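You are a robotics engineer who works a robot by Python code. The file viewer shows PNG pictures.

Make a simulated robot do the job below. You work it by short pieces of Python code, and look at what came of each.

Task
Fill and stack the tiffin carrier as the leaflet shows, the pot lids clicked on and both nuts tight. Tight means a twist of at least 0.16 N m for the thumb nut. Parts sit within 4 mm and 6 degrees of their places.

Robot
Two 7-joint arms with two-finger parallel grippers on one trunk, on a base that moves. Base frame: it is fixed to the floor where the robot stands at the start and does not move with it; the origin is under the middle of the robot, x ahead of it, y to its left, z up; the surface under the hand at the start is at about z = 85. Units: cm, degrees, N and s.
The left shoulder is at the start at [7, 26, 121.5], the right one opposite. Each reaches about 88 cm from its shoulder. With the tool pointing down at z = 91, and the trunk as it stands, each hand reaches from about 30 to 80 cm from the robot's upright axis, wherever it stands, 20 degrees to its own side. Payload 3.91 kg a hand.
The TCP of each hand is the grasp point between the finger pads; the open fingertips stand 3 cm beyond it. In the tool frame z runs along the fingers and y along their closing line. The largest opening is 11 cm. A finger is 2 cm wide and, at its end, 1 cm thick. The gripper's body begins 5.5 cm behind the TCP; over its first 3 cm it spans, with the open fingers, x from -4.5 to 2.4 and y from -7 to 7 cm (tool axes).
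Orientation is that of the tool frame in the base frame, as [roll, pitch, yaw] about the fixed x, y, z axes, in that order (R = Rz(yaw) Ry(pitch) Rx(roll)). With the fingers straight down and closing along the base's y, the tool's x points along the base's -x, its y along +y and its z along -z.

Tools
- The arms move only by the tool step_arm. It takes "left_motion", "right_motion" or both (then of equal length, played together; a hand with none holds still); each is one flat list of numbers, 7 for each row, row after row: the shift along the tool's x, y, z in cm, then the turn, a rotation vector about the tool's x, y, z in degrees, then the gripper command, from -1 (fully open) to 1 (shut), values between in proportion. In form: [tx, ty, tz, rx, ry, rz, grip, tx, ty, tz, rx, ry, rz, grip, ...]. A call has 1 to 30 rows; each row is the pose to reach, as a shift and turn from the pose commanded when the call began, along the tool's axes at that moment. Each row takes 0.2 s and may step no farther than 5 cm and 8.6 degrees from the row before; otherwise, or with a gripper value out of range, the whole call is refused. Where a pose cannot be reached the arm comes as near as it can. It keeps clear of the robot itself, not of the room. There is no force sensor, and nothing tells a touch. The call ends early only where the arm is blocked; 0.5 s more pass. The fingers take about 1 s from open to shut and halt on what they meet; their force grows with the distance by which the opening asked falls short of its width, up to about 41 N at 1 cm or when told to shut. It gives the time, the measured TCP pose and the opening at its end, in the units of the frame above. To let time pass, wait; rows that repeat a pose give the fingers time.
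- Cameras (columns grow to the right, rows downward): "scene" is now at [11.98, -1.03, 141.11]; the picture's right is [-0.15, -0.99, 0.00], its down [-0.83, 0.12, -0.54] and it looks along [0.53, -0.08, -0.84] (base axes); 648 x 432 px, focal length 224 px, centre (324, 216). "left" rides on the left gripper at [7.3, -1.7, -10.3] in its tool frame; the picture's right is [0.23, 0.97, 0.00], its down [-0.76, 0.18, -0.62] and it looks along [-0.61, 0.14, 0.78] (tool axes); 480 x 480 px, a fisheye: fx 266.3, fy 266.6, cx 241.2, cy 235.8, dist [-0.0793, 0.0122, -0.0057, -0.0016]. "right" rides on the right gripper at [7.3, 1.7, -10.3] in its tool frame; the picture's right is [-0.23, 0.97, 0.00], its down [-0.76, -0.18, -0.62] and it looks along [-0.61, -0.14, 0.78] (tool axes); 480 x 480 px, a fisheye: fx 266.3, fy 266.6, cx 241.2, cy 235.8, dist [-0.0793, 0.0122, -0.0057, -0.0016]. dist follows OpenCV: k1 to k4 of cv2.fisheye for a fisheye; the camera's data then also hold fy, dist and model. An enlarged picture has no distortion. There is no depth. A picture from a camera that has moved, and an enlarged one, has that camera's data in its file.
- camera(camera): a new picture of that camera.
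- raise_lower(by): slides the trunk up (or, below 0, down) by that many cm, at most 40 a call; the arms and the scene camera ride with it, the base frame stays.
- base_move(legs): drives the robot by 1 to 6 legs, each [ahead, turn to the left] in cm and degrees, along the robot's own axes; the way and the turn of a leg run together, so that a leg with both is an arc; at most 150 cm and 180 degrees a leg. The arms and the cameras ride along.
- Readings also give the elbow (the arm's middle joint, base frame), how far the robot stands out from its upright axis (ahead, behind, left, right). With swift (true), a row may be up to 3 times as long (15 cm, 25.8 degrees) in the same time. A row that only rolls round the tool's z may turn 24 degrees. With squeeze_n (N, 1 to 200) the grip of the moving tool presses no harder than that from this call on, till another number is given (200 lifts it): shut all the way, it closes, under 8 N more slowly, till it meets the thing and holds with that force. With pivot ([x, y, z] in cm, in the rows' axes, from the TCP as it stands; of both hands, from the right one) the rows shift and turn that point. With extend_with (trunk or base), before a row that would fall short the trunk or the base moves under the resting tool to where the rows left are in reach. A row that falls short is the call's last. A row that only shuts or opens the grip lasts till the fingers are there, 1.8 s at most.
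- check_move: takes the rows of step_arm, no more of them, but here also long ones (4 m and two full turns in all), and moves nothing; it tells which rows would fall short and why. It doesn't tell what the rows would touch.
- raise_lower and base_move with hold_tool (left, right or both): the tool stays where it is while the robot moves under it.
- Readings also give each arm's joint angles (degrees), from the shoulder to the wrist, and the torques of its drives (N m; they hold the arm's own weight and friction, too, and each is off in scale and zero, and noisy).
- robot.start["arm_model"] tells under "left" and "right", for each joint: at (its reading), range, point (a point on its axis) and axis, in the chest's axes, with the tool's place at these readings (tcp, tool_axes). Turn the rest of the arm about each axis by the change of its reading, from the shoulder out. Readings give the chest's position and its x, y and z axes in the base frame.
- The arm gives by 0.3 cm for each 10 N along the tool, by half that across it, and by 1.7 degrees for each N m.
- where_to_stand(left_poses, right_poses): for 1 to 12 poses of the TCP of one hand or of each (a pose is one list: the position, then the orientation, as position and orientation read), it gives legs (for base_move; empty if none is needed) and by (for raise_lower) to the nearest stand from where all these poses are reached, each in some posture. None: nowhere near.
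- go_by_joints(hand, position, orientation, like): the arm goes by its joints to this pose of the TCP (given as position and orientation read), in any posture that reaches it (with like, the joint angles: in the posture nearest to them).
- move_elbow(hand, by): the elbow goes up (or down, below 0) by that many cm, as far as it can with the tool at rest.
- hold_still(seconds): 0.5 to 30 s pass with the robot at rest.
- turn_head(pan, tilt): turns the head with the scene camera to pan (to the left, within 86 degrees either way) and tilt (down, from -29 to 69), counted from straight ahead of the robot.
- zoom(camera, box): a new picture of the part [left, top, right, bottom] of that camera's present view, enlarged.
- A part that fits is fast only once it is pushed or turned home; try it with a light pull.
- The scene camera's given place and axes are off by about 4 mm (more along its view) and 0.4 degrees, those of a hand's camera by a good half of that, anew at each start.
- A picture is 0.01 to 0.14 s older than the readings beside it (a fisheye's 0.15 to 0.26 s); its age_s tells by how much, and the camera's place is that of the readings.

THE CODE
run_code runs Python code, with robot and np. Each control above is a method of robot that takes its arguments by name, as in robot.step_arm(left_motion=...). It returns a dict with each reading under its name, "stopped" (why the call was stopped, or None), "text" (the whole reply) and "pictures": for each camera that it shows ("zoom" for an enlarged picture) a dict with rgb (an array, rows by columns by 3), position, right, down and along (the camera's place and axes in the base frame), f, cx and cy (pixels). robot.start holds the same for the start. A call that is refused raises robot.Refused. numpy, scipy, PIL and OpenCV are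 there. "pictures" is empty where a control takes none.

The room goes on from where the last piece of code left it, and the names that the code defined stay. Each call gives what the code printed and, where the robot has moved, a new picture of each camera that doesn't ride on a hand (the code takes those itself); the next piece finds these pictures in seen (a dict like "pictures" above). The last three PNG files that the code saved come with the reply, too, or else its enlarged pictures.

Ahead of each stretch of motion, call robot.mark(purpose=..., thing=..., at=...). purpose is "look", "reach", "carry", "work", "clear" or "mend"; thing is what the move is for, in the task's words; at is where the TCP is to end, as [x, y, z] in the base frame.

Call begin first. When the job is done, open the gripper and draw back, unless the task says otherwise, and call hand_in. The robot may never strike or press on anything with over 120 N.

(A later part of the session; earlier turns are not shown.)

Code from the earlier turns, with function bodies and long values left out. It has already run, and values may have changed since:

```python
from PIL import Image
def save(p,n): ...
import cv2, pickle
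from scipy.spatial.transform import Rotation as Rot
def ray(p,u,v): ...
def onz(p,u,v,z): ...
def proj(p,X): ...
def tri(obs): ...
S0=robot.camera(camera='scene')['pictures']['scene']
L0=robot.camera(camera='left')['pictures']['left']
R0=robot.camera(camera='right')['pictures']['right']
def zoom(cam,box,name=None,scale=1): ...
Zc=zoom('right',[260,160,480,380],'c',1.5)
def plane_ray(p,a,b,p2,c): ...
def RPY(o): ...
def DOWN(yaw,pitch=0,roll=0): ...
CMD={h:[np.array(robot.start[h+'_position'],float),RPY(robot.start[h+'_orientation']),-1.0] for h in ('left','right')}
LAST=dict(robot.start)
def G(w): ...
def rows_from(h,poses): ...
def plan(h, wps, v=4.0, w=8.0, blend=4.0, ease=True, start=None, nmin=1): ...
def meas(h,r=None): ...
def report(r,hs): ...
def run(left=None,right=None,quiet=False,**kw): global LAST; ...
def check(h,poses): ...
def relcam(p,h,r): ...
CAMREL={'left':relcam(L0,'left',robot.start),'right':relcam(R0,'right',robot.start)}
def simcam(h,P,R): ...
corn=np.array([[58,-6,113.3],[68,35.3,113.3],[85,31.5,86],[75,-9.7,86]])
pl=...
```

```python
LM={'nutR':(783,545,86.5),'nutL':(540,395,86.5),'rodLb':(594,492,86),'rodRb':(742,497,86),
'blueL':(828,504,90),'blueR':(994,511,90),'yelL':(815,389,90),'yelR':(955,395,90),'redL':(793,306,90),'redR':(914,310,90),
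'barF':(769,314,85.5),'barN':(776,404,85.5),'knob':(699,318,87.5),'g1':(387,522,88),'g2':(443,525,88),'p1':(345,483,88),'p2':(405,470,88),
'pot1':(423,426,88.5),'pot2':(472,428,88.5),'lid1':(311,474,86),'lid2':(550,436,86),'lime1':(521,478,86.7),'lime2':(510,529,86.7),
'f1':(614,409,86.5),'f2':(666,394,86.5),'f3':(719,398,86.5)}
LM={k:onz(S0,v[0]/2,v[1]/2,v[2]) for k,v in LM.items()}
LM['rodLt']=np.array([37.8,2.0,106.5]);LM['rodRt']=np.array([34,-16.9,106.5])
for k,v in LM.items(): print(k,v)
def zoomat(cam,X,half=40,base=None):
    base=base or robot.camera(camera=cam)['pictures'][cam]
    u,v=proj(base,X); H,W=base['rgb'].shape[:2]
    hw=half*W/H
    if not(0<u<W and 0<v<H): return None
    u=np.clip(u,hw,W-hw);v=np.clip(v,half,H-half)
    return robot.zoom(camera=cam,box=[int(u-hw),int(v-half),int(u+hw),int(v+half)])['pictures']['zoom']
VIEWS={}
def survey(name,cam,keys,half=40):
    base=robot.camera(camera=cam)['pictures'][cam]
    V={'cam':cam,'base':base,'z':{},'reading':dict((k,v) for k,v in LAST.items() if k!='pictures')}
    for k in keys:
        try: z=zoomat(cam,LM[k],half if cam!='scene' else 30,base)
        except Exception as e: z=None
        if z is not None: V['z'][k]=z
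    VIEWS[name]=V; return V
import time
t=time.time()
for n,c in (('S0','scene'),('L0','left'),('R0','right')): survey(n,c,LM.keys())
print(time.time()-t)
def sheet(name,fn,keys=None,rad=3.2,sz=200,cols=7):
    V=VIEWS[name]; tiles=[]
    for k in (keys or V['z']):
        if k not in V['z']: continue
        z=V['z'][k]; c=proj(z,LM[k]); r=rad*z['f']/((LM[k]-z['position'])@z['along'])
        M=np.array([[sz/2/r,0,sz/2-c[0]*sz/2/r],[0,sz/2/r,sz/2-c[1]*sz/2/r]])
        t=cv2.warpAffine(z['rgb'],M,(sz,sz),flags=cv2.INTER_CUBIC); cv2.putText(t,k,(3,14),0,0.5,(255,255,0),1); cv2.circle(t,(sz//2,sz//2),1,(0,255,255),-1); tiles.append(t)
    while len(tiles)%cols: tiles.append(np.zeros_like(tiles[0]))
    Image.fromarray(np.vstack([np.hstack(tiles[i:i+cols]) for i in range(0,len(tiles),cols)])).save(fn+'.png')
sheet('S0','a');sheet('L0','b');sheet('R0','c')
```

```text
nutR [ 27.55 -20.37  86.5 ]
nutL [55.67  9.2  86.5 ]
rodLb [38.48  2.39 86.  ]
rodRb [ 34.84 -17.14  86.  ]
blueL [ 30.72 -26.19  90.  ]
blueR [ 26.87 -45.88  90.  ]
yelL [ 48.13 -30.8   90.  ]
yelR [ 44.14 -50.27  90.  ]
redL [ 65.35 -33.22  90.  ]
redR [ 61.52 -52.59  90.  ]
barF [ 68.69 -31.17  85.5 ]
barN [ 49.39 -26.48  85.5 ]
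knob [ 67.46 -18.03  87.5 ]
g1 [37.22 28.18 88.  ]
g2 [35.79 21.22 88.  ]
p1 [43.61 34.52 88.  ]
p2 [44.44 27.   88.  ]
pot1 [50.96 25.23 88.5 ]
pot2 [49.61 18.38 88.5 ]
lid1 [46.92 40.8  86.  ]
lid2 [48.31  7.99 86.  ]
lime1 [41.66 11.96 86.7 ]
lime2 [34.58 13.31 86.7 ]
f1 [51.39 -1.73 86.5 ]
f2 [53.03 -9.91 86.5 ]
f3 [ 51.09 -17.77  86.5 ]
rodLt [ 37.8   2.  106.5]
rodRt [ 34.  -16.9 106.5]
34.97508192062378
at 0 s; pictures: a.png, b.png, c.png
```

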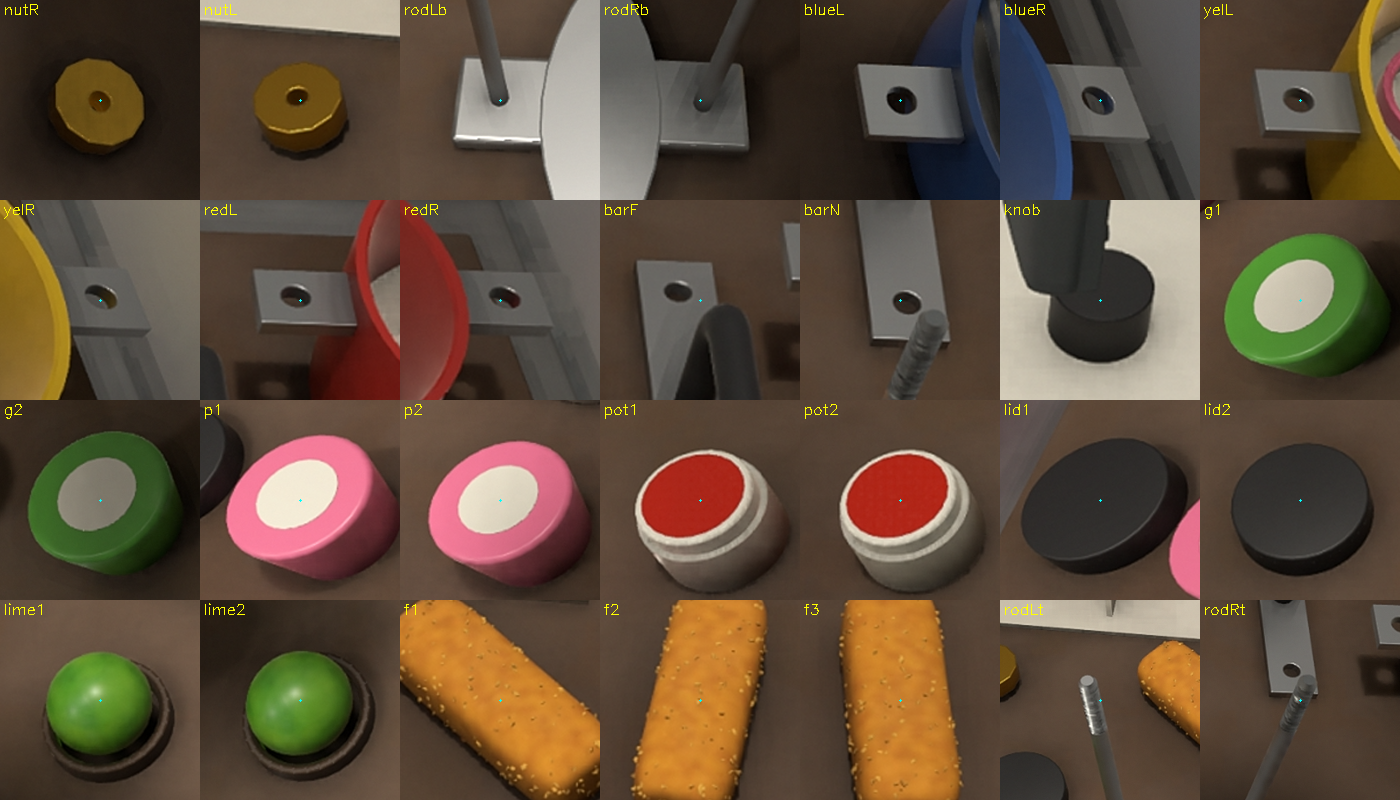

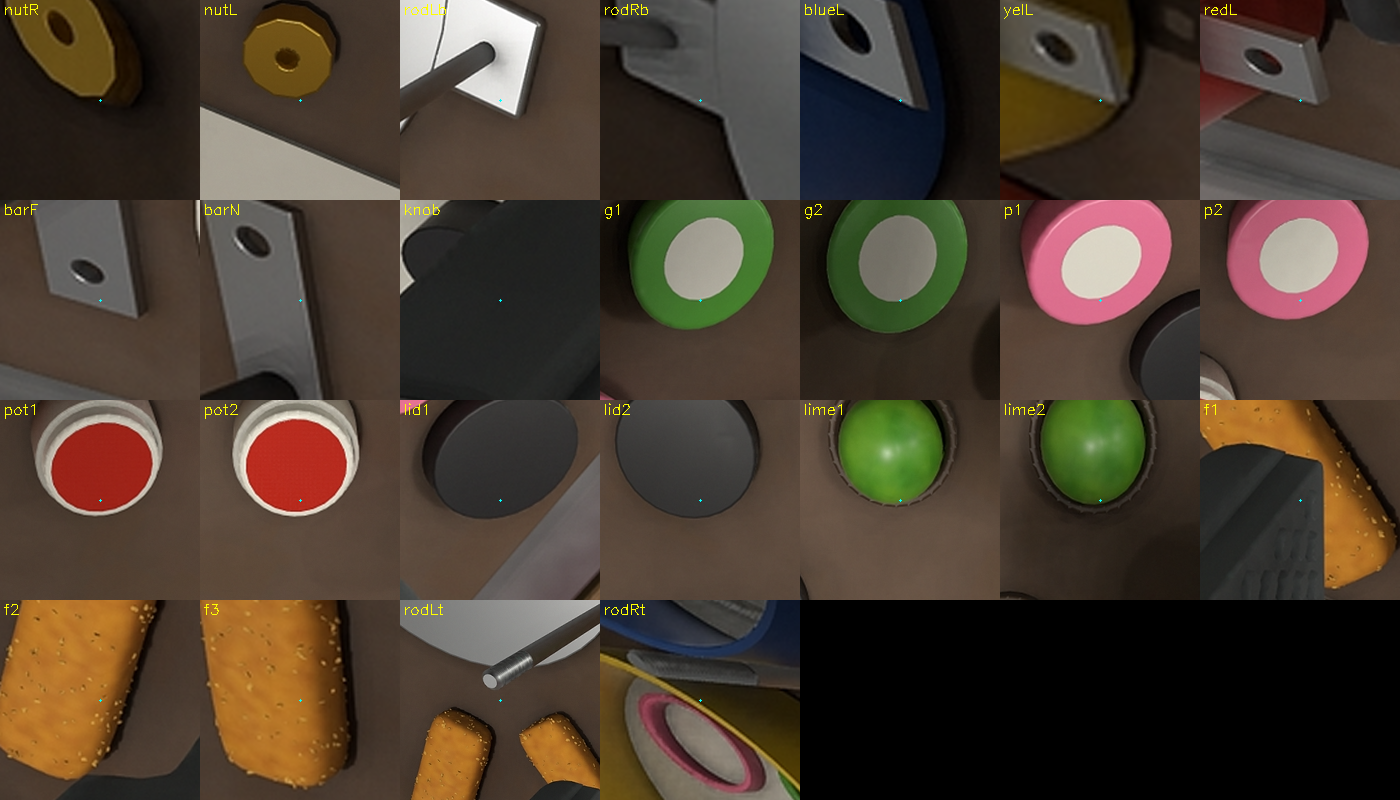

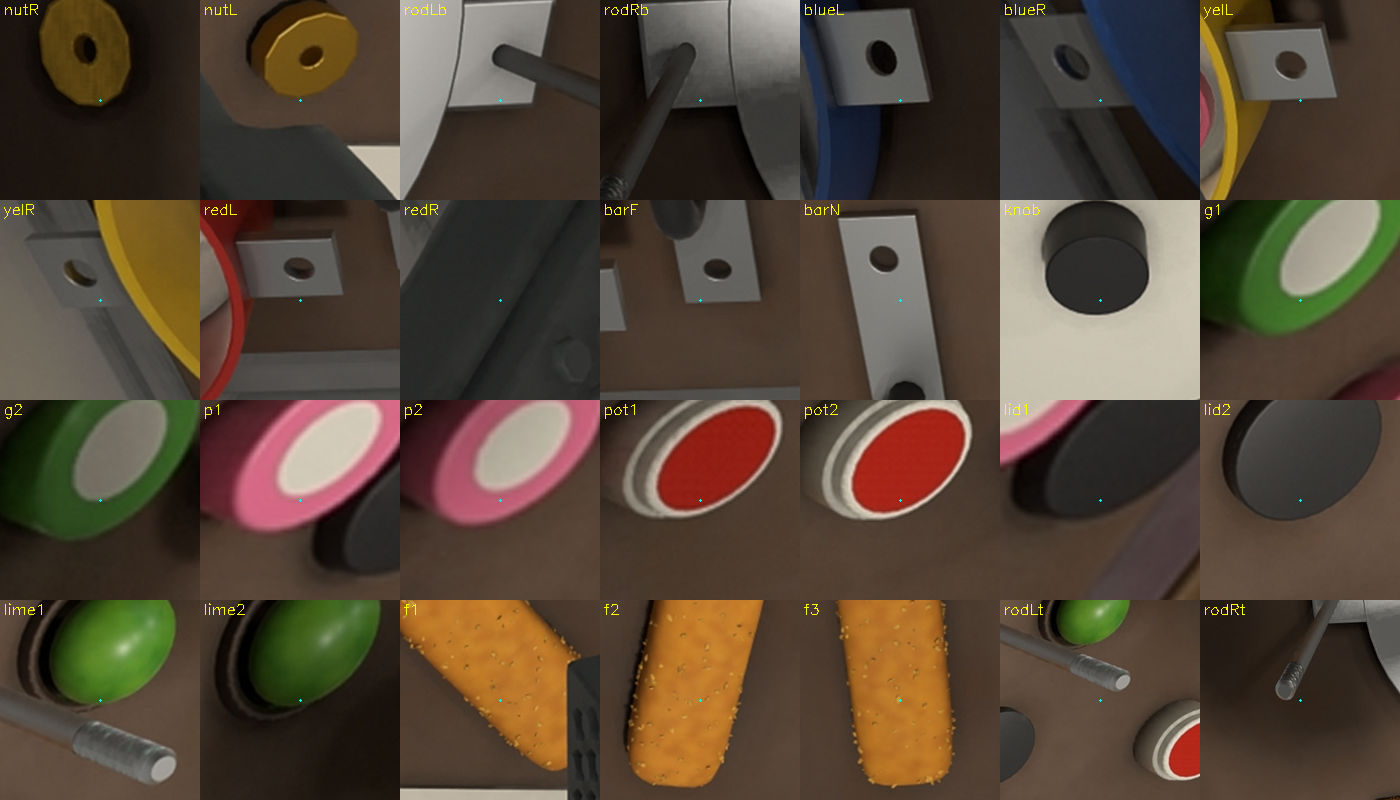

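```python
P=(69,12,125);Rr=DOWN(341,-10)
pl=plan('left',[((50,14,124),DOWN(260),None),(P,Rr,None)])
t=check('left',pl)['text'];print(t)
if 'every row' in t:
    robot.mark(purpose='look',thing='leaflet',at=list(P))
    run(left=pl)
    p=robot.camera(camera='left')['pictures']['left']; Image.fromarray(p['rgb']).resize((960,960),Image.LANCZOS).save('left.png')
```

```text
left hand would fall short: row 21, 22 (row 21: joint 3 at its end (1 is at the shoulder); short by 1.1 cm and 4.0 degrees; the last pose is in reach with the trunk moved by 5.0 cm; with extend_with the robot looks for a place from which the rows are in reach)
at 0 s; pictures: scene
```

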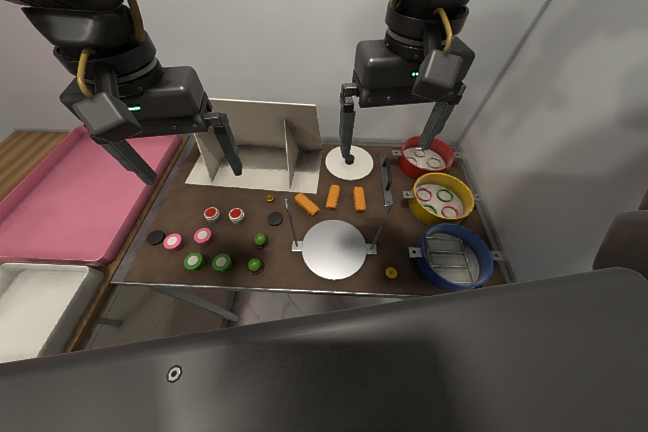

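```python
robot.mark(purpose='look',thing='leaflet',at=[68,12,127])
r=robot.raise_lower(by=10); LAST=r; print(r['text'])
for h in CMD: CMD[h][0]=CMD[h][0]+[0,0,10]
report(r,['left','right'])
for P,pit in [((68,12,127),0),((68,12,127),-4),((69,12,128),-7)]:
    Rr=DOWN(343,pit)
    pl=plan('left',[(P,Rr,None)])
    t=check('left',pl)['text'];print(P,pit,t,proj(simcam('left',np.array(P),Rr),corn).round().tolist())
    if 'every row' in t: break
if 'every row' in t:
    robot.mark(purpose='look',thing='leaflet',at=list(P))
    run(left=pl)
    p=robot.camera(camera='left')['pictures']['left']; Image.fromarray(p['rgb']).resize((960,960),Image.LANCZOS).save('left.png')
```

```text
t: 1.8
left_position: [36.27, 13.9, 129.48]
left_orientation: [180.0, 0.0, -179.8]
left_opening: 11.0
left_joint angles: [134.0, 24.5, -91.0, 128.2, -76.4, 41.8, -161.4]
left_joint torques: [14.82, 2.15, 6.56, -2.01, 0.03, 0.14, 0.1]
left_elbow: [32.78, 38.7, 156.68]
right_position: [36.14, -13.93, 130.75]
right_orientation: [-179.9, -0.2, -179.9]
right_opening: 11.04
right_joint angles: [131.1, 24.1, -84.4, 126.4, -83.5, 43.2, -163.2]
right_joint torques: [20.39, 0.27, 7.19, -6.26, -0.02, 0.2, -0.01]
right_elbow: [33.87, -38.83, 155.28]
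trunk travel left (down, up): [-82.5, 11.5]
robot x, y, heading: [0.25, -0.11, -0.1]
stands out: [41.6, 28.4, 45.0, 45.0]
chest position: [0.03, 0.04, 131.46]
chest axes: [[1.0, 0.0, -0.0006], [0.0, 1.0, 0.0], [0.0006, 0.0, 1.0]]
head pan, tilt: [-8.4, 57.3]
t=1.8 left pos [ 36.27  13.9  129.48] ori [180.0, 0.0, -179.8] open 11.0 err [0.16 0.09 0.01] [0. 0. 0.] J [134.0, 24.5, -91.0, 128.2, -76.4, 41.8, -161.4] 
t=1.8 right pos [ 36.14 -13.93 130.75] ori [-179.9, -0.2, -179.9] open 11.04 err [ 0.1   0.01 -0.03] [-0.   0.1 -0. ] J [131.1, 24.1, -84.4, 126.4, -83.5, 43.2, -163.2] 
(68, 12, 127) 0 left hand would fall short: row 21, 22 (row 21: joint 3 at its end (1 is at the shoulder); short by 1.7 cm and 8.0 degrees; the last pose is in reach with the trunk moved by 10.0 cm; with extend_with the robot looks for a place from which the rows are in reach) [[389.0, 218.0], [51.0, 172.0], [135.0, 39.0], [348.0, 69.0]]
(68, 12, 127) -4 every row is in reach [[386.0, 226.0], [50.0, 181.0], [133.0, 51.0], [343.0, 81.0]]
t=6.9 left pos [ 67.93  11.98 127.14] ori [179.8, -4.0, -16.9] open 11.0 err [-0.07 -0.02  0.14] [-0.19  0.06  0.09] J [122.3, -9.2, -147.3, 42.0, -64.8, 64.4, -55.2]
at 7 s; pictures: scene, left.png
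```

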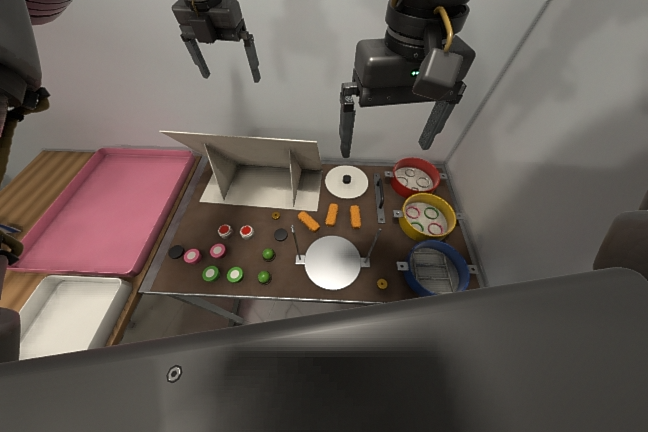

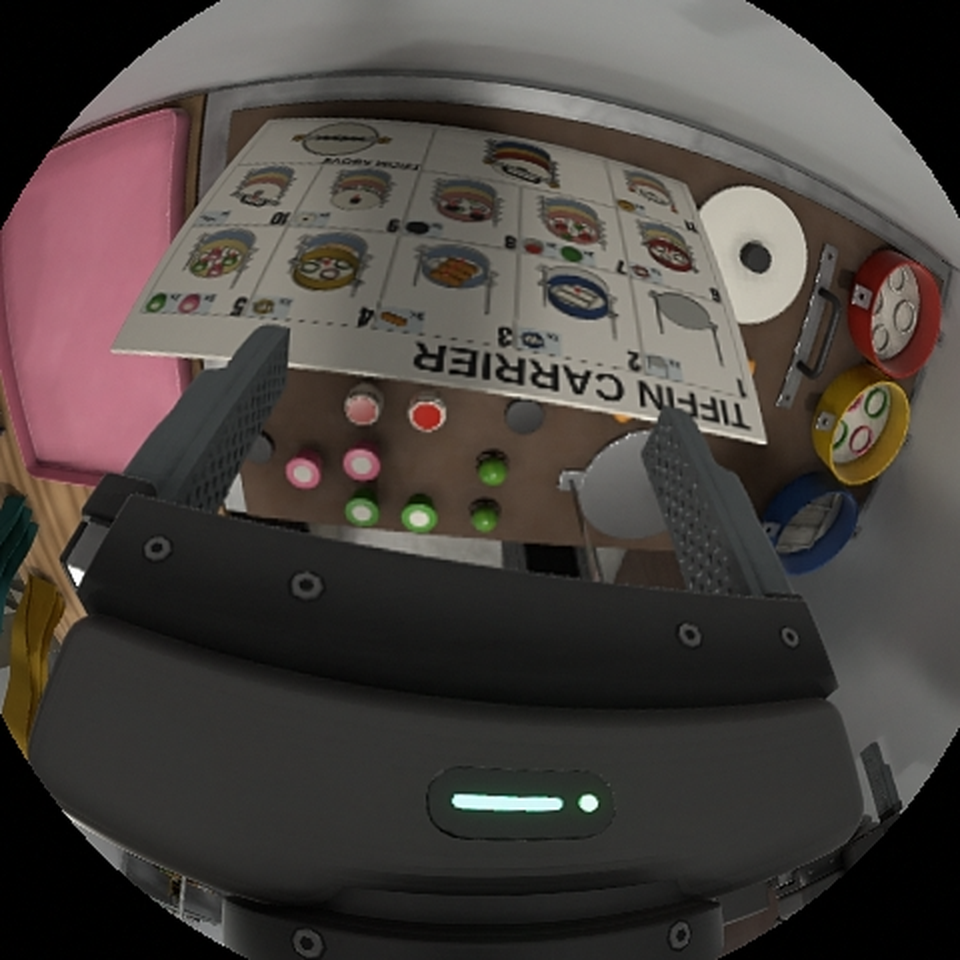

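```python
L1=p
cs=np.array([[767,443],[112,352],[268,118],[686,181]])/2  # TL,TR,BR,BL as read
ds=np.array([ray(L1,*c)[1] for c in cs]); o=L1['position']
pin=lambda d:np.stack([d@L1['right']/(d@L1['along']),d@L1['down']/(d@L1['along'])],-1)
Wd,Hd=2520,1980
Hm=cv2.getPerspectiveTransform(np.float32([[0,0],[Wd,0],[Wd,Hd],[0,Hd]]),np.float32(pin(ds)))
out=np.zeros((Hd,Wd,3),np.float32);wt=np.zeros((Hd,Wd),np.float32)
for v in range(40,200,50):
  for u in range(50,370,55):
    z=robot.zoom(camera='left',box=[u,v,u+80,v+80])['pictures']['zoom']
    K=np.array([[z['f'],0,z['cx']-.5],[0,z['f'],z['cy']-.5],[0,0,1]])
    yy,xx=np.mgrid[:480,:480]; w=(np.minimum(np.minimum(xx,479-xx),np.minimum(yy,479-yy)).astype(np.float32))**2
    ww=cv2.warpPerspective(w,K@Hm,(Wd,Hd),flags=cv2.INTER_LINEAR|cv2.WARP_INVERSE_MAP)
    out+=cv2.warpPerspective(z['rgb'],K@Hm,(Wd,Hd),flags=cv2.INTER_CUBIC|cv2.WARP_INVERSE_MAP)*ww[...,None];wt+=ww
leaf=np.clip(out/np.maximum(wt,1e-6)[...,None]*1.45,0,255).astype(np.uint8)
Image.fromarray(leaf).resize((1512,1188),Image.LANCZOS).save('a.png')
Image.fromarray(leaf[200:1400,:1520]).save('b.png');Image.fromarray(leaf[200:1400,1000:]).save('c.png')
```

```text
at 7 s; pictures: a.png, b.png, c.png
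```

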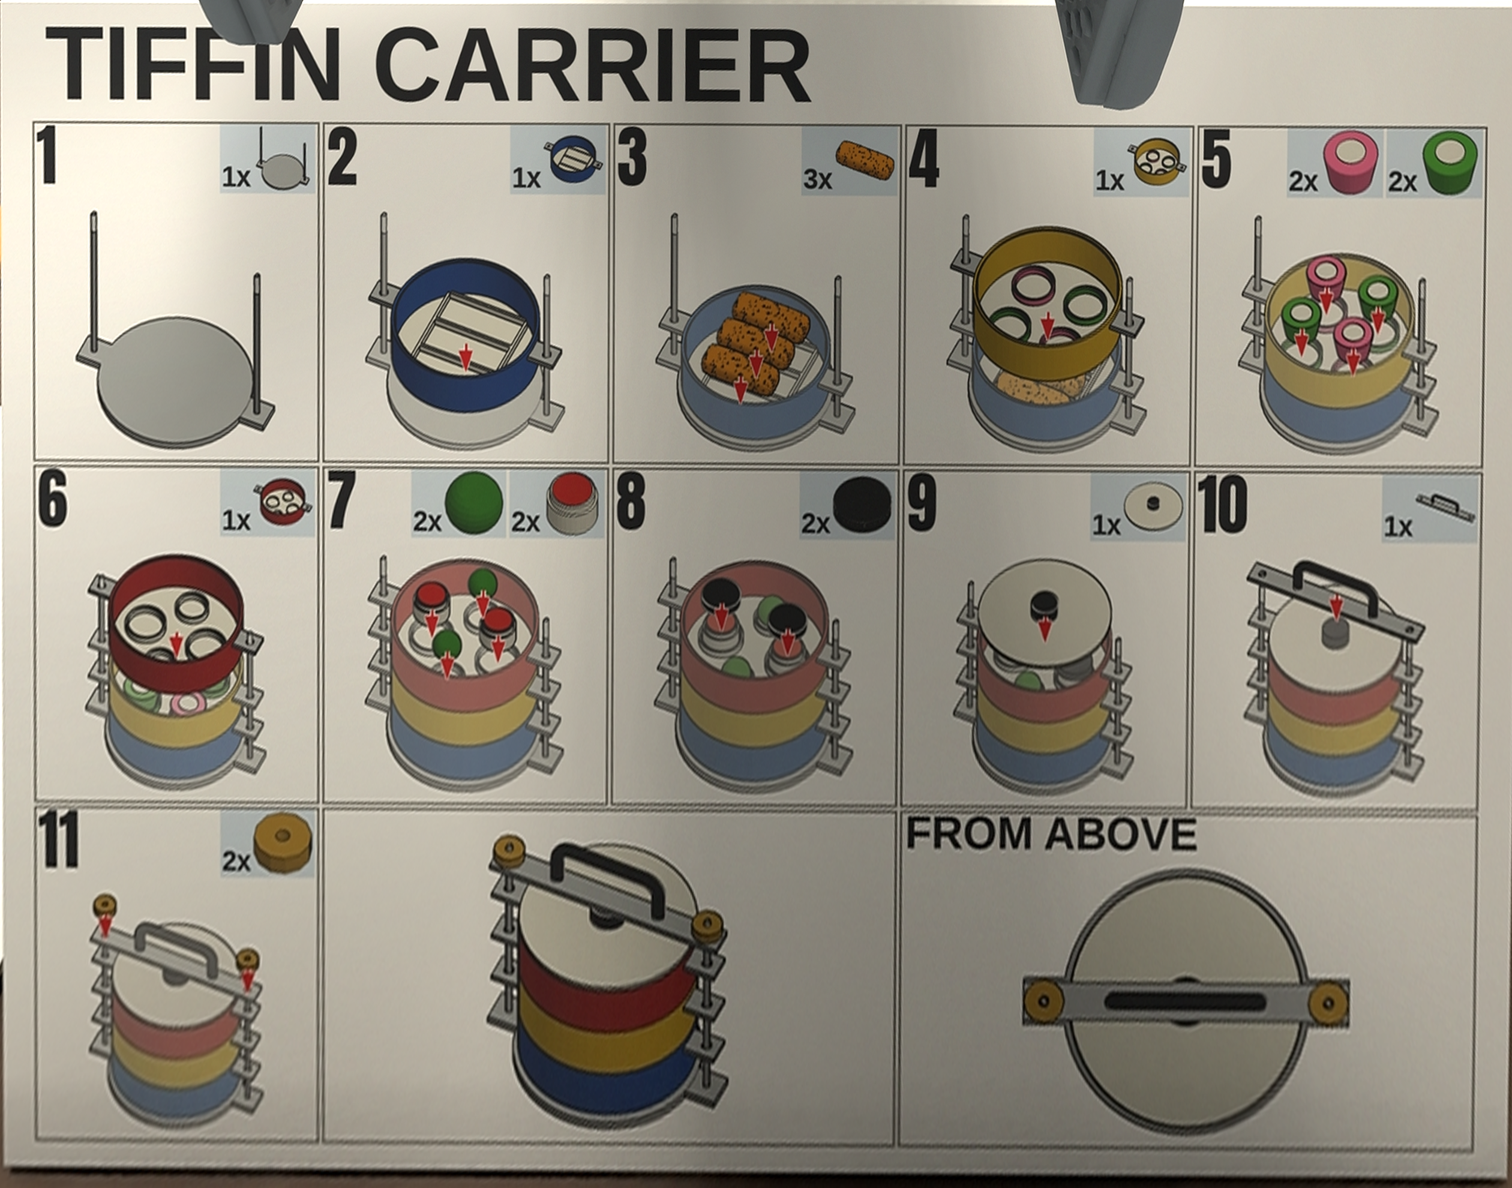

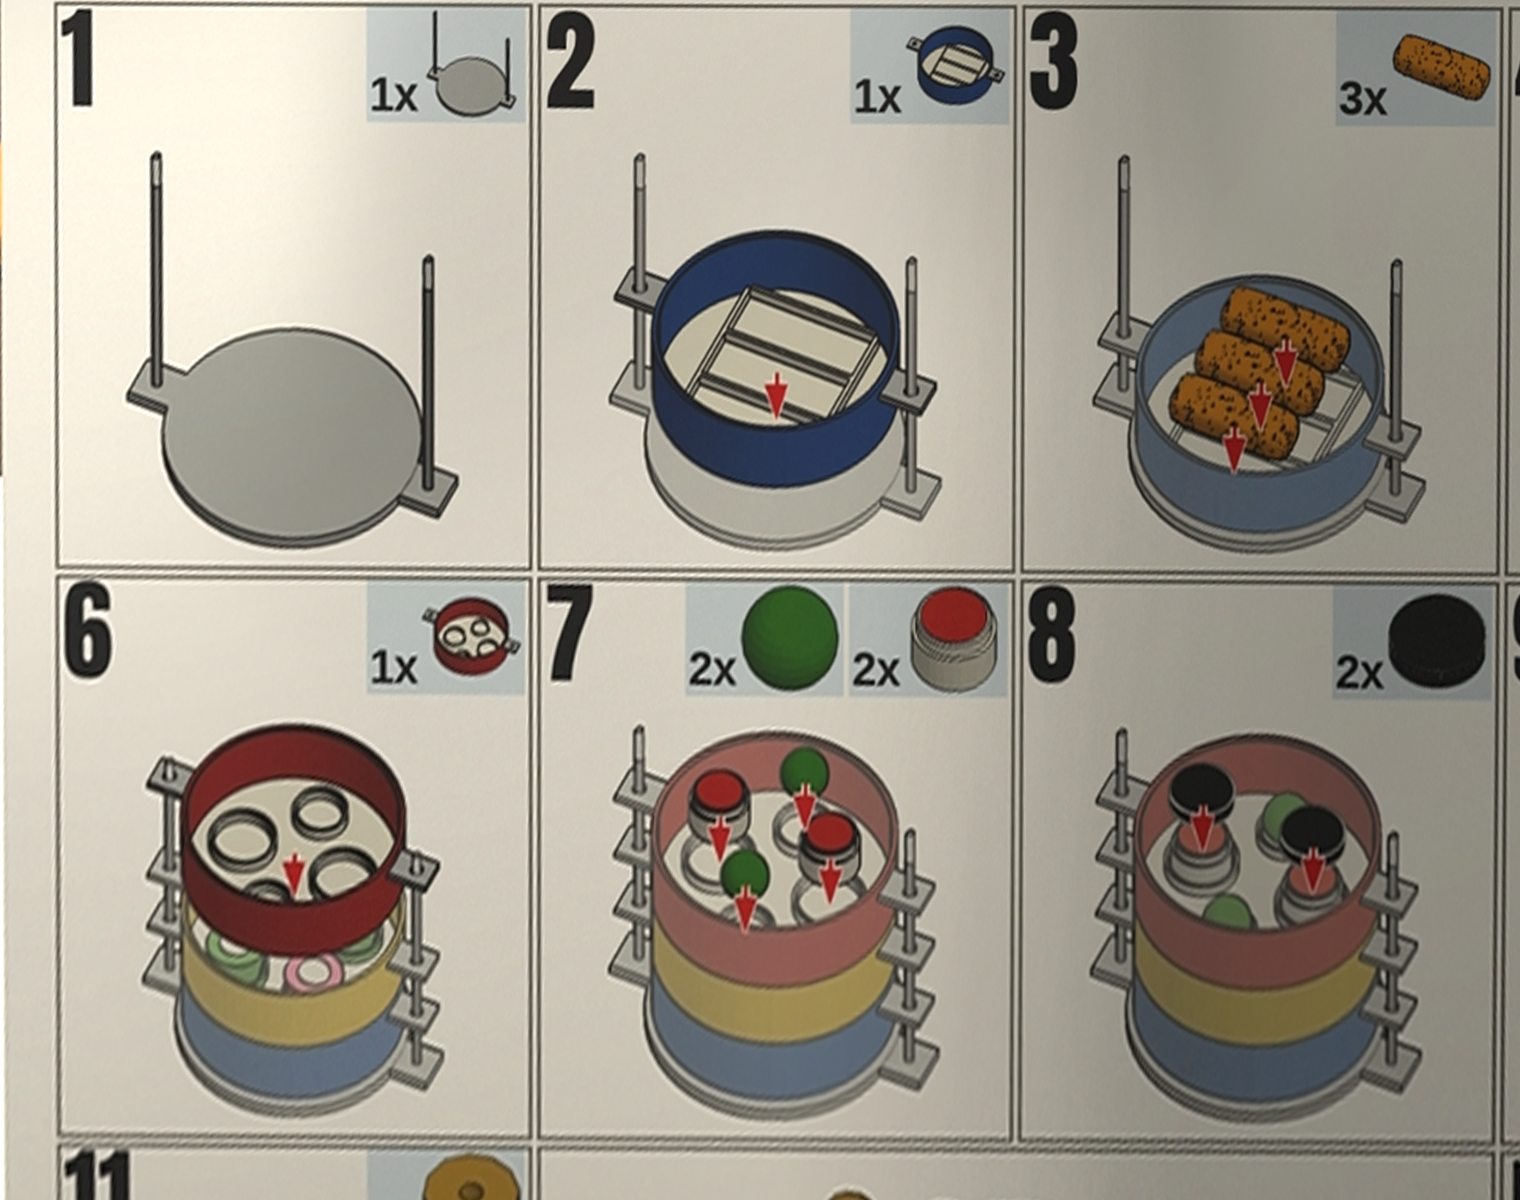

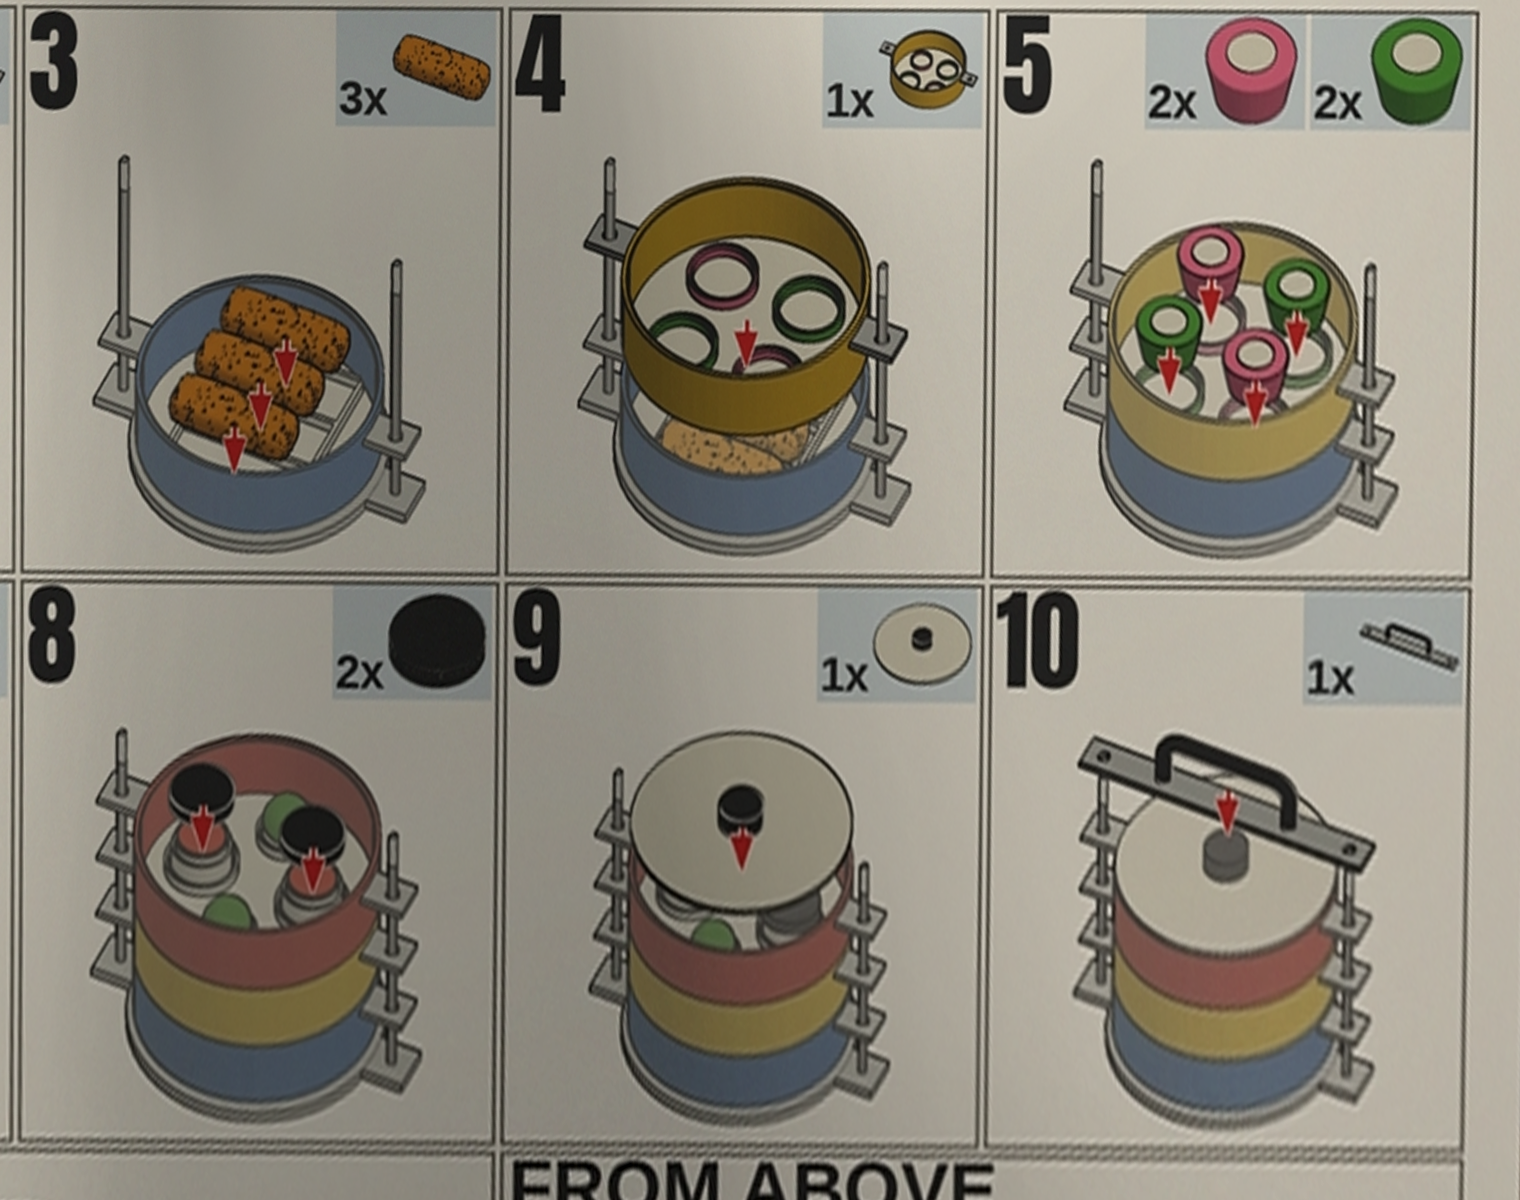

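```python
for n,c in (('S1','scene'),('L1','left'),('R1','right')): survey(n,c,LM.keys())
sheet('S1','a');sheet('L1','b');sheet('R1','c')
```

```text
at 7 s; pictures: a.png, b.png, c.png
```

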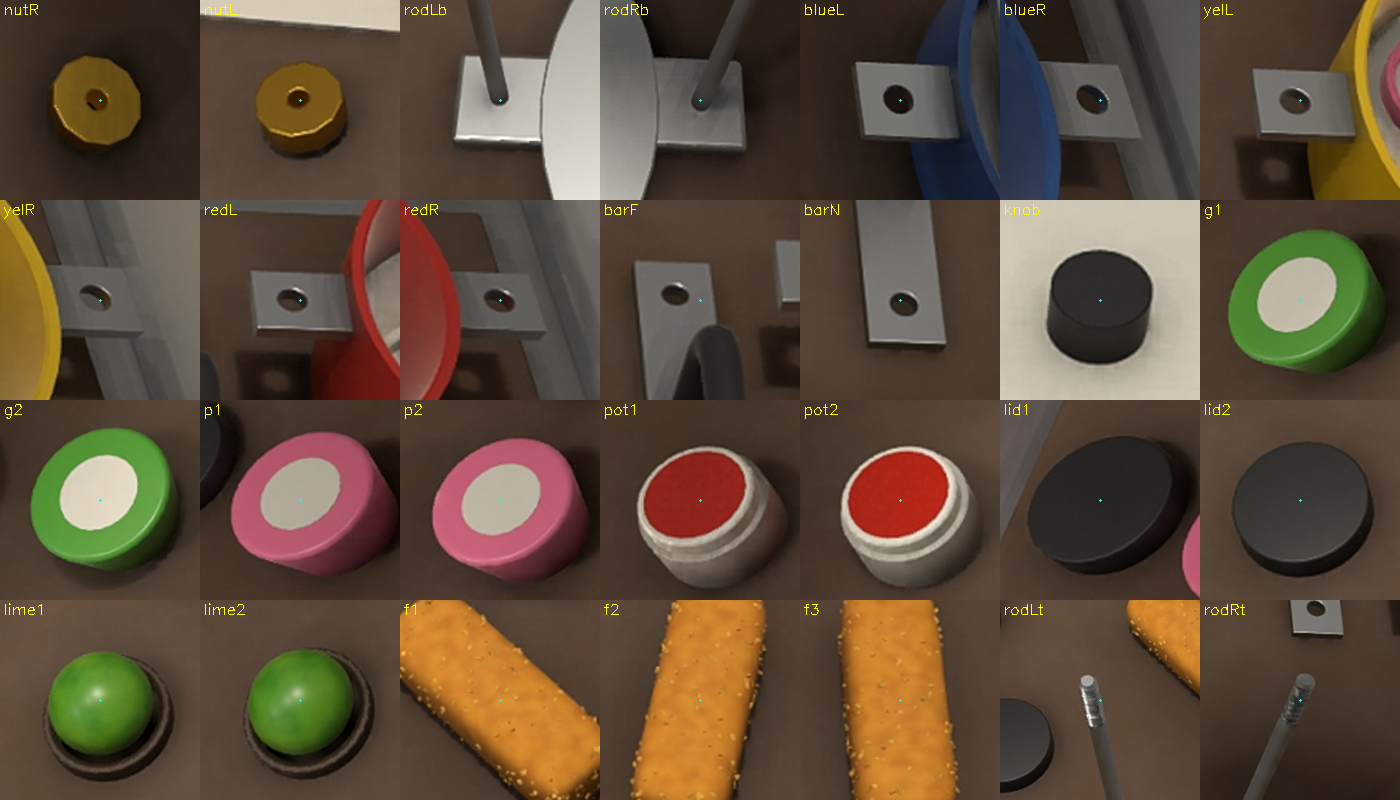

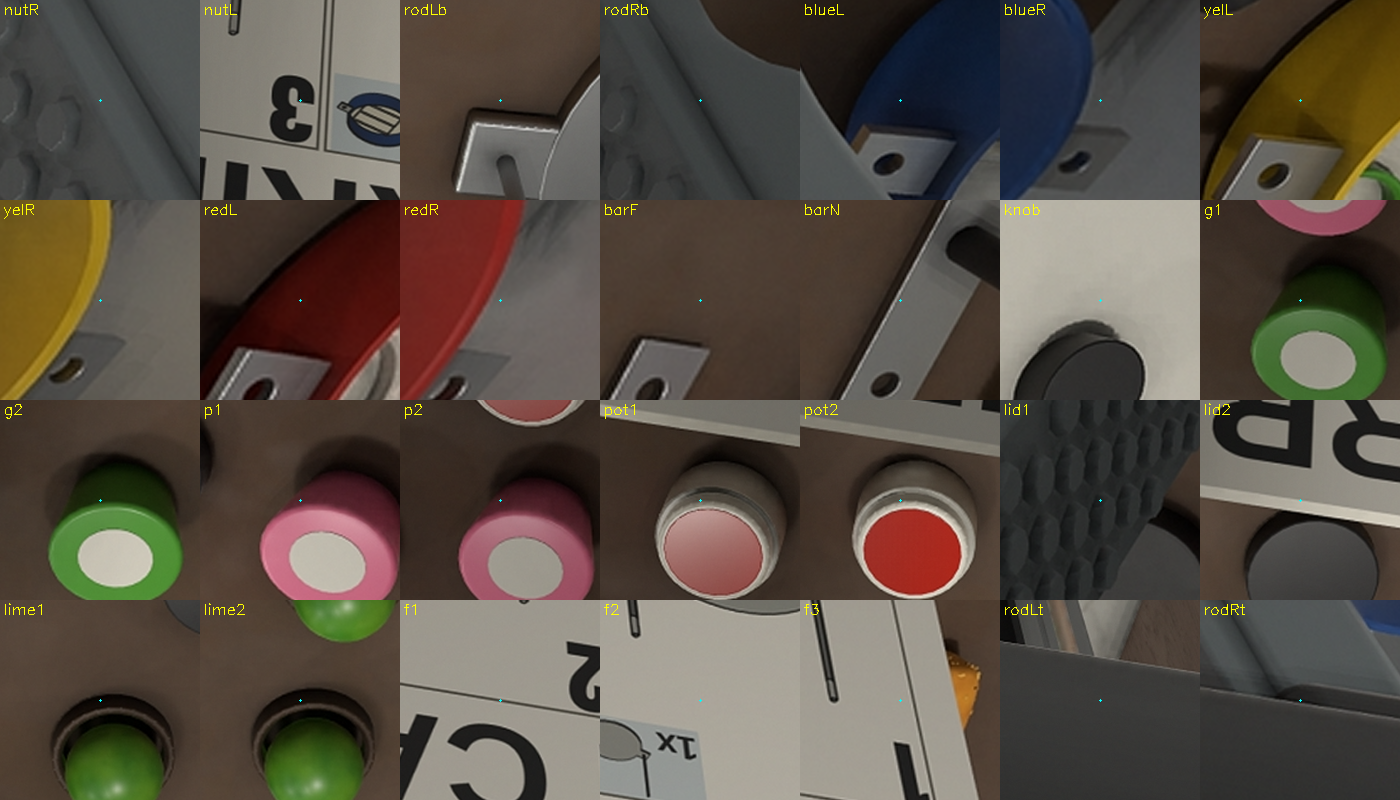

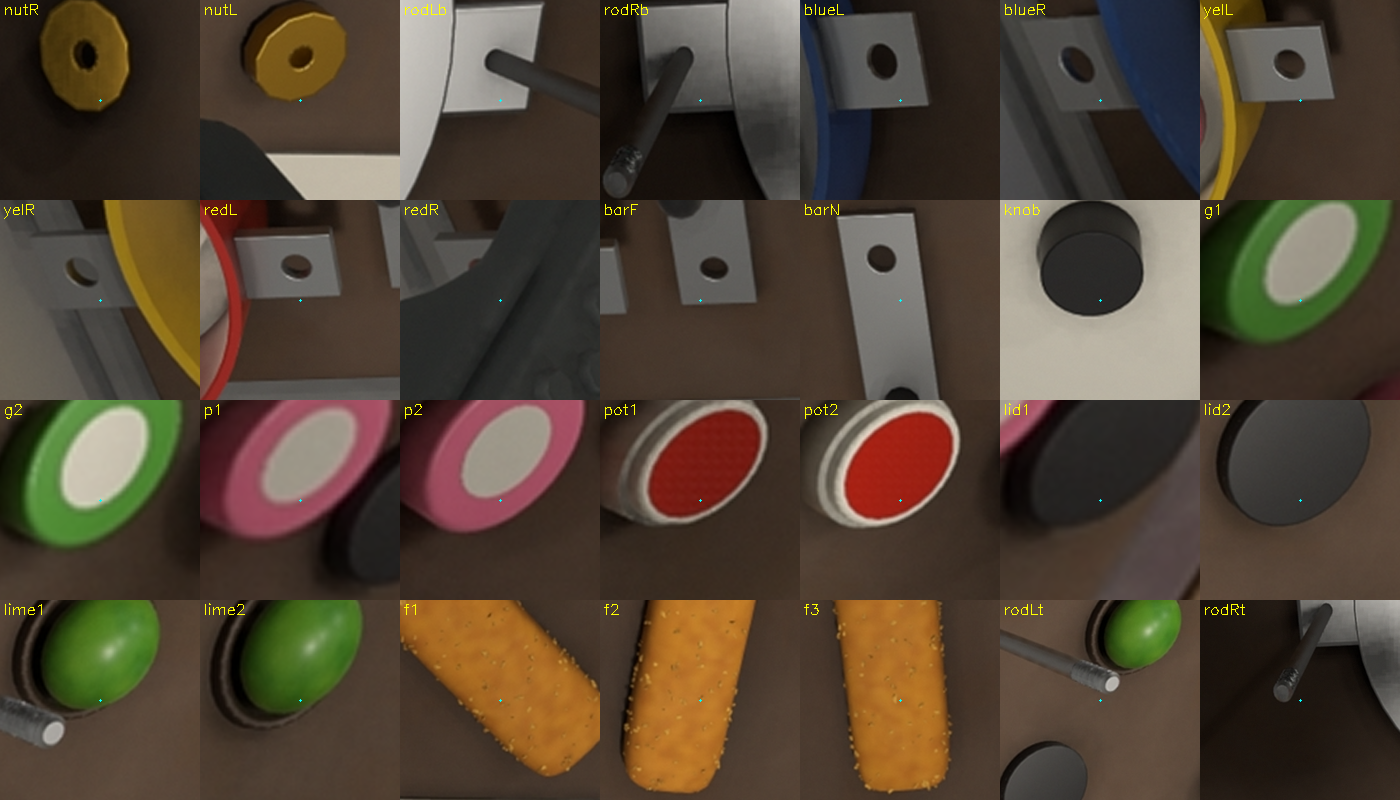

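```python
from scipy.optimize import least_squares
OBS={}  # (view,key)->(zoom,u,v)
def addsheet(name,d,rad=3.2,sz=200):
    V=VIEWS[name]
    for k,(x,y) in d.items():
        z=V['z'][k]; c=proj(z,LM[k]); r=rad*z['f']/((LM[k]-z['position'])@z['along'])
        OBS[(name,k)]=(z,c[0]+(x%sz-sz/2)*2*r/sz+.5,c[1]+(y%sz-sz/2)*2*r/sz+.5)
addsheet('S0',dict(nutR=(100,101),nutL=(297,95),rodLb=(500,99),rodRb=(703,102),blueL=(901,100),blueR=(1098,101),yelL=(1298,99),yelR=(100,297),redL=(296,296),redR=(505,297),barF=(678,291),barN=(907,302),g1=(1294,296),g2=(97,494),p1=(297,494),p2=(498,499),pot1=(693,494),pot2=(896,494),lid2=(1302,501),lime1=(99,703),lime2=(299,703),rodLt=(1087,681),rodRt=(1306,681)))
addsheet('L0',dict(nutR=(60,27),nutL=(287,58),rodLb=(487,51),blueL=(852,32),yelL=(1054,47),redL=(1263,61),barF=(87,271),barN=(253,241),g1=(704,259),g2=(898,258),p1=(1101,262),p2=(1299,256),pot1=(102,467),pot2=(296,465),lid2=(687,447),lime1=(890,452),lime2=(1093,446),rodLt=(490,681)))
addsheet('R0',dict(nutR=(85,48),nutL=(312,56),rodLb=(501,55),rodRb=(686,53),blueL=(881,57),blueR=(1072,62),yelL=(1291,65),yelR=(80,273),redL=(299,268),barF=(717,269),barN=(884,258),knob=(1097,276),g1=(1330,243),g2=(121,448),p1=(329,448),p2=(523,443),pot1=(716,458),pot2=(909,461),lime1=(113,652),rodLt=(1123,682),rodRt=(1285,691)))
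addsheet('S1',dict(nutR=(97,99),nutL=(299,98),rodLb=(500,98),rodRb=(701,101),blueL=(898,99),blueR=(1093,99),yelL=(1295,101),yelR=(95,297),redL=(292,299),redR=(499,300),barF=(675,293),barN=(903,303),knob=(1101,288),g1=(1297,294),g2=(98,492),p1=(300,493),p2=(501,499),pot1=(695,494),pot2=(898,494),lime1=(100,703),lime2=(300,702),rodLt=(1088,681),rodRt=(1305,681)))
addsheet('L1',dict(rodLb=(506,163),blueL=(888,164),blueR=(1074,163),yelL=(1273,176),yelR=(66,369),barN=(885,384),g1=(1318,360),g2=(115,558),p1=(327,562),p2=(525,567),pot1=(713,552),pot2=(912,552)))
addsheet('R1',dict(nutR=(85,54),nutL=(301,57),rodLb=(494,61),rodRb=(684,57),blueL=(882,62),blueR=(1077,65),yelL=(1290,64),yelR=(81,271),redL=(296,266),barF=(714,268),barN=(881,258),knob=(1092,272),g1=(1311,253),g2=(105,458),p1=(309,456),p2=(507,451),pot1=(705,463),pot2=(899,465),rodLt=(1112,683),rodRt=(1284,693)))
def axes(p): return np.stack([p['right'],p['down'],p['along']],1)
def corr(p,m,e=None):
    A=axes(p); U,_,Vt=np.linalg.svd(A); A=U@Vt
    pos=p['position']+A@m[:3]; A=A@Rot.from_rotvec(np.radians(m[3:6])).as_matrix()
    if e is not None: pos=pos+e[:3]; A=Rot.from_rotvec(np.radians(e[3:])).as_matrix()@A
    q=dict(p); q.update(position=pos,right=A[:,0],down=A[:,1],along=A[:,2]); return q
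MOUNT={c:np.zeros(6) for c in ('scene','left','right')}; VE={}
def BA(extra=None,show=True,sp=0.1,sr=0.08):
    global MOUNT,VE
    views=sorted({v for v,k in OBS}); keys=sorted({k for v,k in OBS}); cams=['scene','left','right']
    B={}
    for (v,k),(z,u,w) in OBS.items():
        d=axes(z).T@ray(z,u,w)[1]; B.setdefault(v,[]).append((keys.index(k),d/np.linalg.norm(d)))
    B={v:(np.array([i for i,d in b]),np.array([d for i,d in b])) for v,b in B.items()}
    x0=np.concatenate([MOUNT[c] for c in cams]+[VE.get(v,np.zeros(6)) for v in views]+[LM[k] for k in keys])
    def un(x): return dict(zip(cams,x[:18].reshape(3,6))),dict(zip(views,x[18:18+6*len(views)].reshape(-1,6))),x[18+6*len(views):].reshape(-1,3)
    def f(x,det=False):
        M,E,X=un(x); res=[];dd={}
        for v in views:
            c=corr(VIEWS[v]['base'],M[VIEWS[v]['cam']],E[v]); idx,d=B[v]
            q=(X[idx]-c['position'])@axes(c); n=np.linalg.norm(q,axis=1,keepdims=True); e=(q/n-d)
            res.append((e/0.0008).ravel()); dd[v]={keys[i]:round(float(np.linalg.norm(ee)*nn[0]),2) for i,ee,nn in zip(idx,e,n)}
            res.append(E[v]/np.array([sp]*3+[sr]*3))
        for c in cams: res.append(M[c]/(np.array([.4,.4,.7,.4,.4,.4])*(1 if c=='scene' else .6)))
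        res.append(((X-np.array([LM[k] for k in keys]))/20).ravel())
        if extra: res.append(np.array(extra(dict(zip(keys,X)))))
        return dd if det else np.concatenate(res)
    s=least_squares(f,x0,loss='soft_l1',f_scale=2)
    M,E,X=un(s.x); MOUNT=M;VE=E
    cov=np.linalg.inv(s.jac.T@s.jac); sd=un(np.sqrt(np.diag(cov)))
    out=dict(zip(keys,X))
    if show:
        for c in cams: print(c,M[c],sd[0][c])
        dd=f(s.x,True)
        for v in views: print(v,E[v],'rms',np.sqrt(np.mean(np.square(list(dd[v].values())))).round(3),{k:e for k,e in dd[v].items() if e>0.1})
        for k,x,e in zip(keys,X,sd[2]): print(k,x,e)
    return out
PT=BA()
for a,b in [('blueL','blueR'),('yelL','yelR'),('redL','redR'),('barF','barN'),('rodLb','rodRb'),('rodLt','rodRt')]: print(a,np.linalg.norm(PT[a]-PT[b]).round(2),np.degrees(np.arctan2(*(PT[a]-PT[b])[1::-1])).round(1))
```

```text
scene [ 0.11  0.26 -0.3  -0.63  0.19 -0.24] [0.17 0.19 0.29 0.13 0.12 0.15]
left [-0.01  0.08 -0.04  0.27  0.15 -0.1 ] [0.1  0.16 0.22 0.11 0.11 0.13]
right [ 0.07 -0.15 -0.16 -0.05 -0.15  0.  ] [0.17 0.16 0.24 0.12 0.12 0.14]
L0 [ 0.02 -0.    0.09  0.02 -0.01 -0.02] rms 0.02 {}
L1 [ 0.02 -0.01 -0.07  0.01 -0.04  0.04] rms 0.024 {}
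R0 [ 0.02 -0.04 -0.01 -0.03 -0.05 -0.04] rms 0.03 {'lime1': 0.11}
R1 [-0.04  0.06 -0.    0.02  0.04  0.03] rms 0.024 {}
S0 [-0.01 -0.02 -0.    0.    0.01  0.01] rms 0.035 {'lime1': 0.11}
S1 [-0.    0.02  0.   -0.01  0.01 -0.01] rms 0.031 {'lime1': 0.12}
barF [ 66.6  -29.96  86.59] [0.21 0.26 0.37]
barN [ 47.36 -26.27  86.58] [0.14 0.23 0.33]
blueL [ 29.38 -25.96  90.96] [0.18 0.23 0.31]
blueR [ 25.67 -45.23  90.98] [0.22 0.33 0.32]
g1 [35.75 27.52 88.89] [0.12 0.13 0.32]
g2 [34.42 20.64 88.91] [0.12 0.11 0.32]
knob [ 65.04 -17.83  89.06] [0.35 0.2  0.52]
lid2 [46.23  7.54 87.  ] [0.14 0.1  0.4 ]
lime1 [39.95 11.49 87.65] [0.11 0.09 0.34]
lime2 [32.98 12.81 87.56] [0.13 0.1  0.35]
nutL [53.51  8.79 87.63] [0.11 0.09 0.34]
nutR [ 26.18 -20.18  87.64] [0.18 0.2  0.32]
p1 [42.   33.62 88.88] [0.11 0.15 0.33]
p2 [42.63 26.22 88.87] [0.1  0.12 0.32]
pot1 [49.5  24.87 88.87] [0.1  0.11 0.33]
pot2 [48.17 17.99 88.9 ] [0.09 0.09 0.32]
redL [ 63.13 -32.42  91.  ] [0.2  0.27 0.35]
redR [ 59.41 -51.64  91.02] [0.71 0.8  0.84]
rodLb [36.98  2.11 86.8 ] [0.12 0.11 0.33]
rodLt [ 36.99   2.11 107.35] [0.11 0.1  0.26]
rodRb [ 33.28 -17.14  86.97] [0.16 0.18 0.35]
rodRt [ 33.36 -17.12 107.2 ] [0.15 0.18 0.28]
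yelL [ 46.34 -30.24  91.02] [0.15 0.24 0.31]
yelR [ 42.66 -49.53  90.97] [0.19 0.35 0.32]
blueL 19.62 79.1
yelL 19.64 79.2
redL 19.57 79.1
barF 19.59 -10.9
rodLb 19.6 79.1
rodLt 19.57 79.3
at 7 s; pictures: none, as the robot has not moved
```

```python
LM.update(PT)
for t in ('blue','yel','red'): LM[t]=(PT[t+'L']+PT[t+'R'])/2-[0,0,2]
LM['base']=(PT['rodLb']+PT['rodRb'])/2
LM['cover']=PT['knob']-[0,0,2]; LM['bar']=(PT['barF']+PT['barN'])/2
def addzoom(name,k,rad):
    V=VIEWS[name]; b=V['base']; dist=np.linalg.norm(LM[k]-b['position'])
    c=corr(b,MOUNT[V['cam']]); 
    pts=proj(c,LM[k]+rad*np.array([[np.cos(a),np.sin(a),dz] for a in np.linspace(0,6.28,16) for dz in (-.3,.3)]))
    lo=pts.min(0);hi=pts.max(0);H,W=b['rgb'].shape[:2]
    box=[int(max(0,lo[0])),int(max(0,lo[1])),int(min(W,hi[0]+1)),int(min(H,hi[1]+1))]
    V['z'][k]=robot.zoom(camera=V['cam'],box=box)['pictures']['zoom']
def CZ(name,k):
    V=VIEWS[name]; z=V['base'] if k is None else V['z'][k]; q=corr(z,MOUNT[V['cam']],VE.get(name)); return q
def ortho(q,c,rad=10,sz=500,ang=0,grid=None):
    # image up = direction ang (deg, base frame), on the plane z=c[2]
    a=np.radians(ang); ex=np.array([np.cos(a),np.sin(a),0]); ey=np.array([-np.sin(a),np.cos(a),0])
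    g=(np.arange(sz)+.5-sz/2)*2*rad/sz
    X=np.asarray(c)-g[:,None,None]*ex-g[None,:,None]*ey
    uv=(proj(q,X)-.5).astype(np.float32); im=cv2.remap(q['rgb'],uv[...,0],uv[...,1],cv2.INTER_CUBIC)
    if grid:
        for t in np.arange(-np.floor(rad/grid),np.floor(rad/grid)+1)*grid:
            for s in np.arange(-np.floor(rad/grid),np.floor(rad/grid)+1)*grid:
                cv2.circle(im,(int(sz/2+t*sz/2/rad),int(sz/2+s*sz/2/rad)),2 if s==0 and t==0 else 1,(0,255,255),-1)
    return im
def gam(im,g=0.7): return (255*(im/255.)**g).astype(np.uint8)
def tile(ims,fn,cols=3):
    h=max(i.shape[0] for i in ims);w=max(i.shape[1] for i in ims)
    ims=[np.pad(i,((0,h-i.shape[0]),(0,w-i.shape[1]),(0,0))) for i in ims]
    while len(ims)%cols: ims.append(np.zeros_like(ims[0]))
    Image.fromarray(np.vstack([np.hstack(ims[i:i+cols]) for i in range(0,len(ims),cols)])).save(fn+'.png')
for n in ('S1','L1','R1'):
    for k in ('blue','yel','red','base','cover','bar'):
        try: addzoom(n,k,10.5)
        except Exception as e: print(n,k,e)
AX=-10.9
for n,fn in zip(('S1','L1','R1'),'abc'):
    tile([gam(ortho(CZ(n,k),[*LM[k][:2],z],12,480,AX)) for k,z in (('blue',92),('yel',92),('red',92),('base',86.8),('cover',87),('bar',86.6))],fn)
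```

```text
at 7 s; pictures: a.png, b.png, c.png
```

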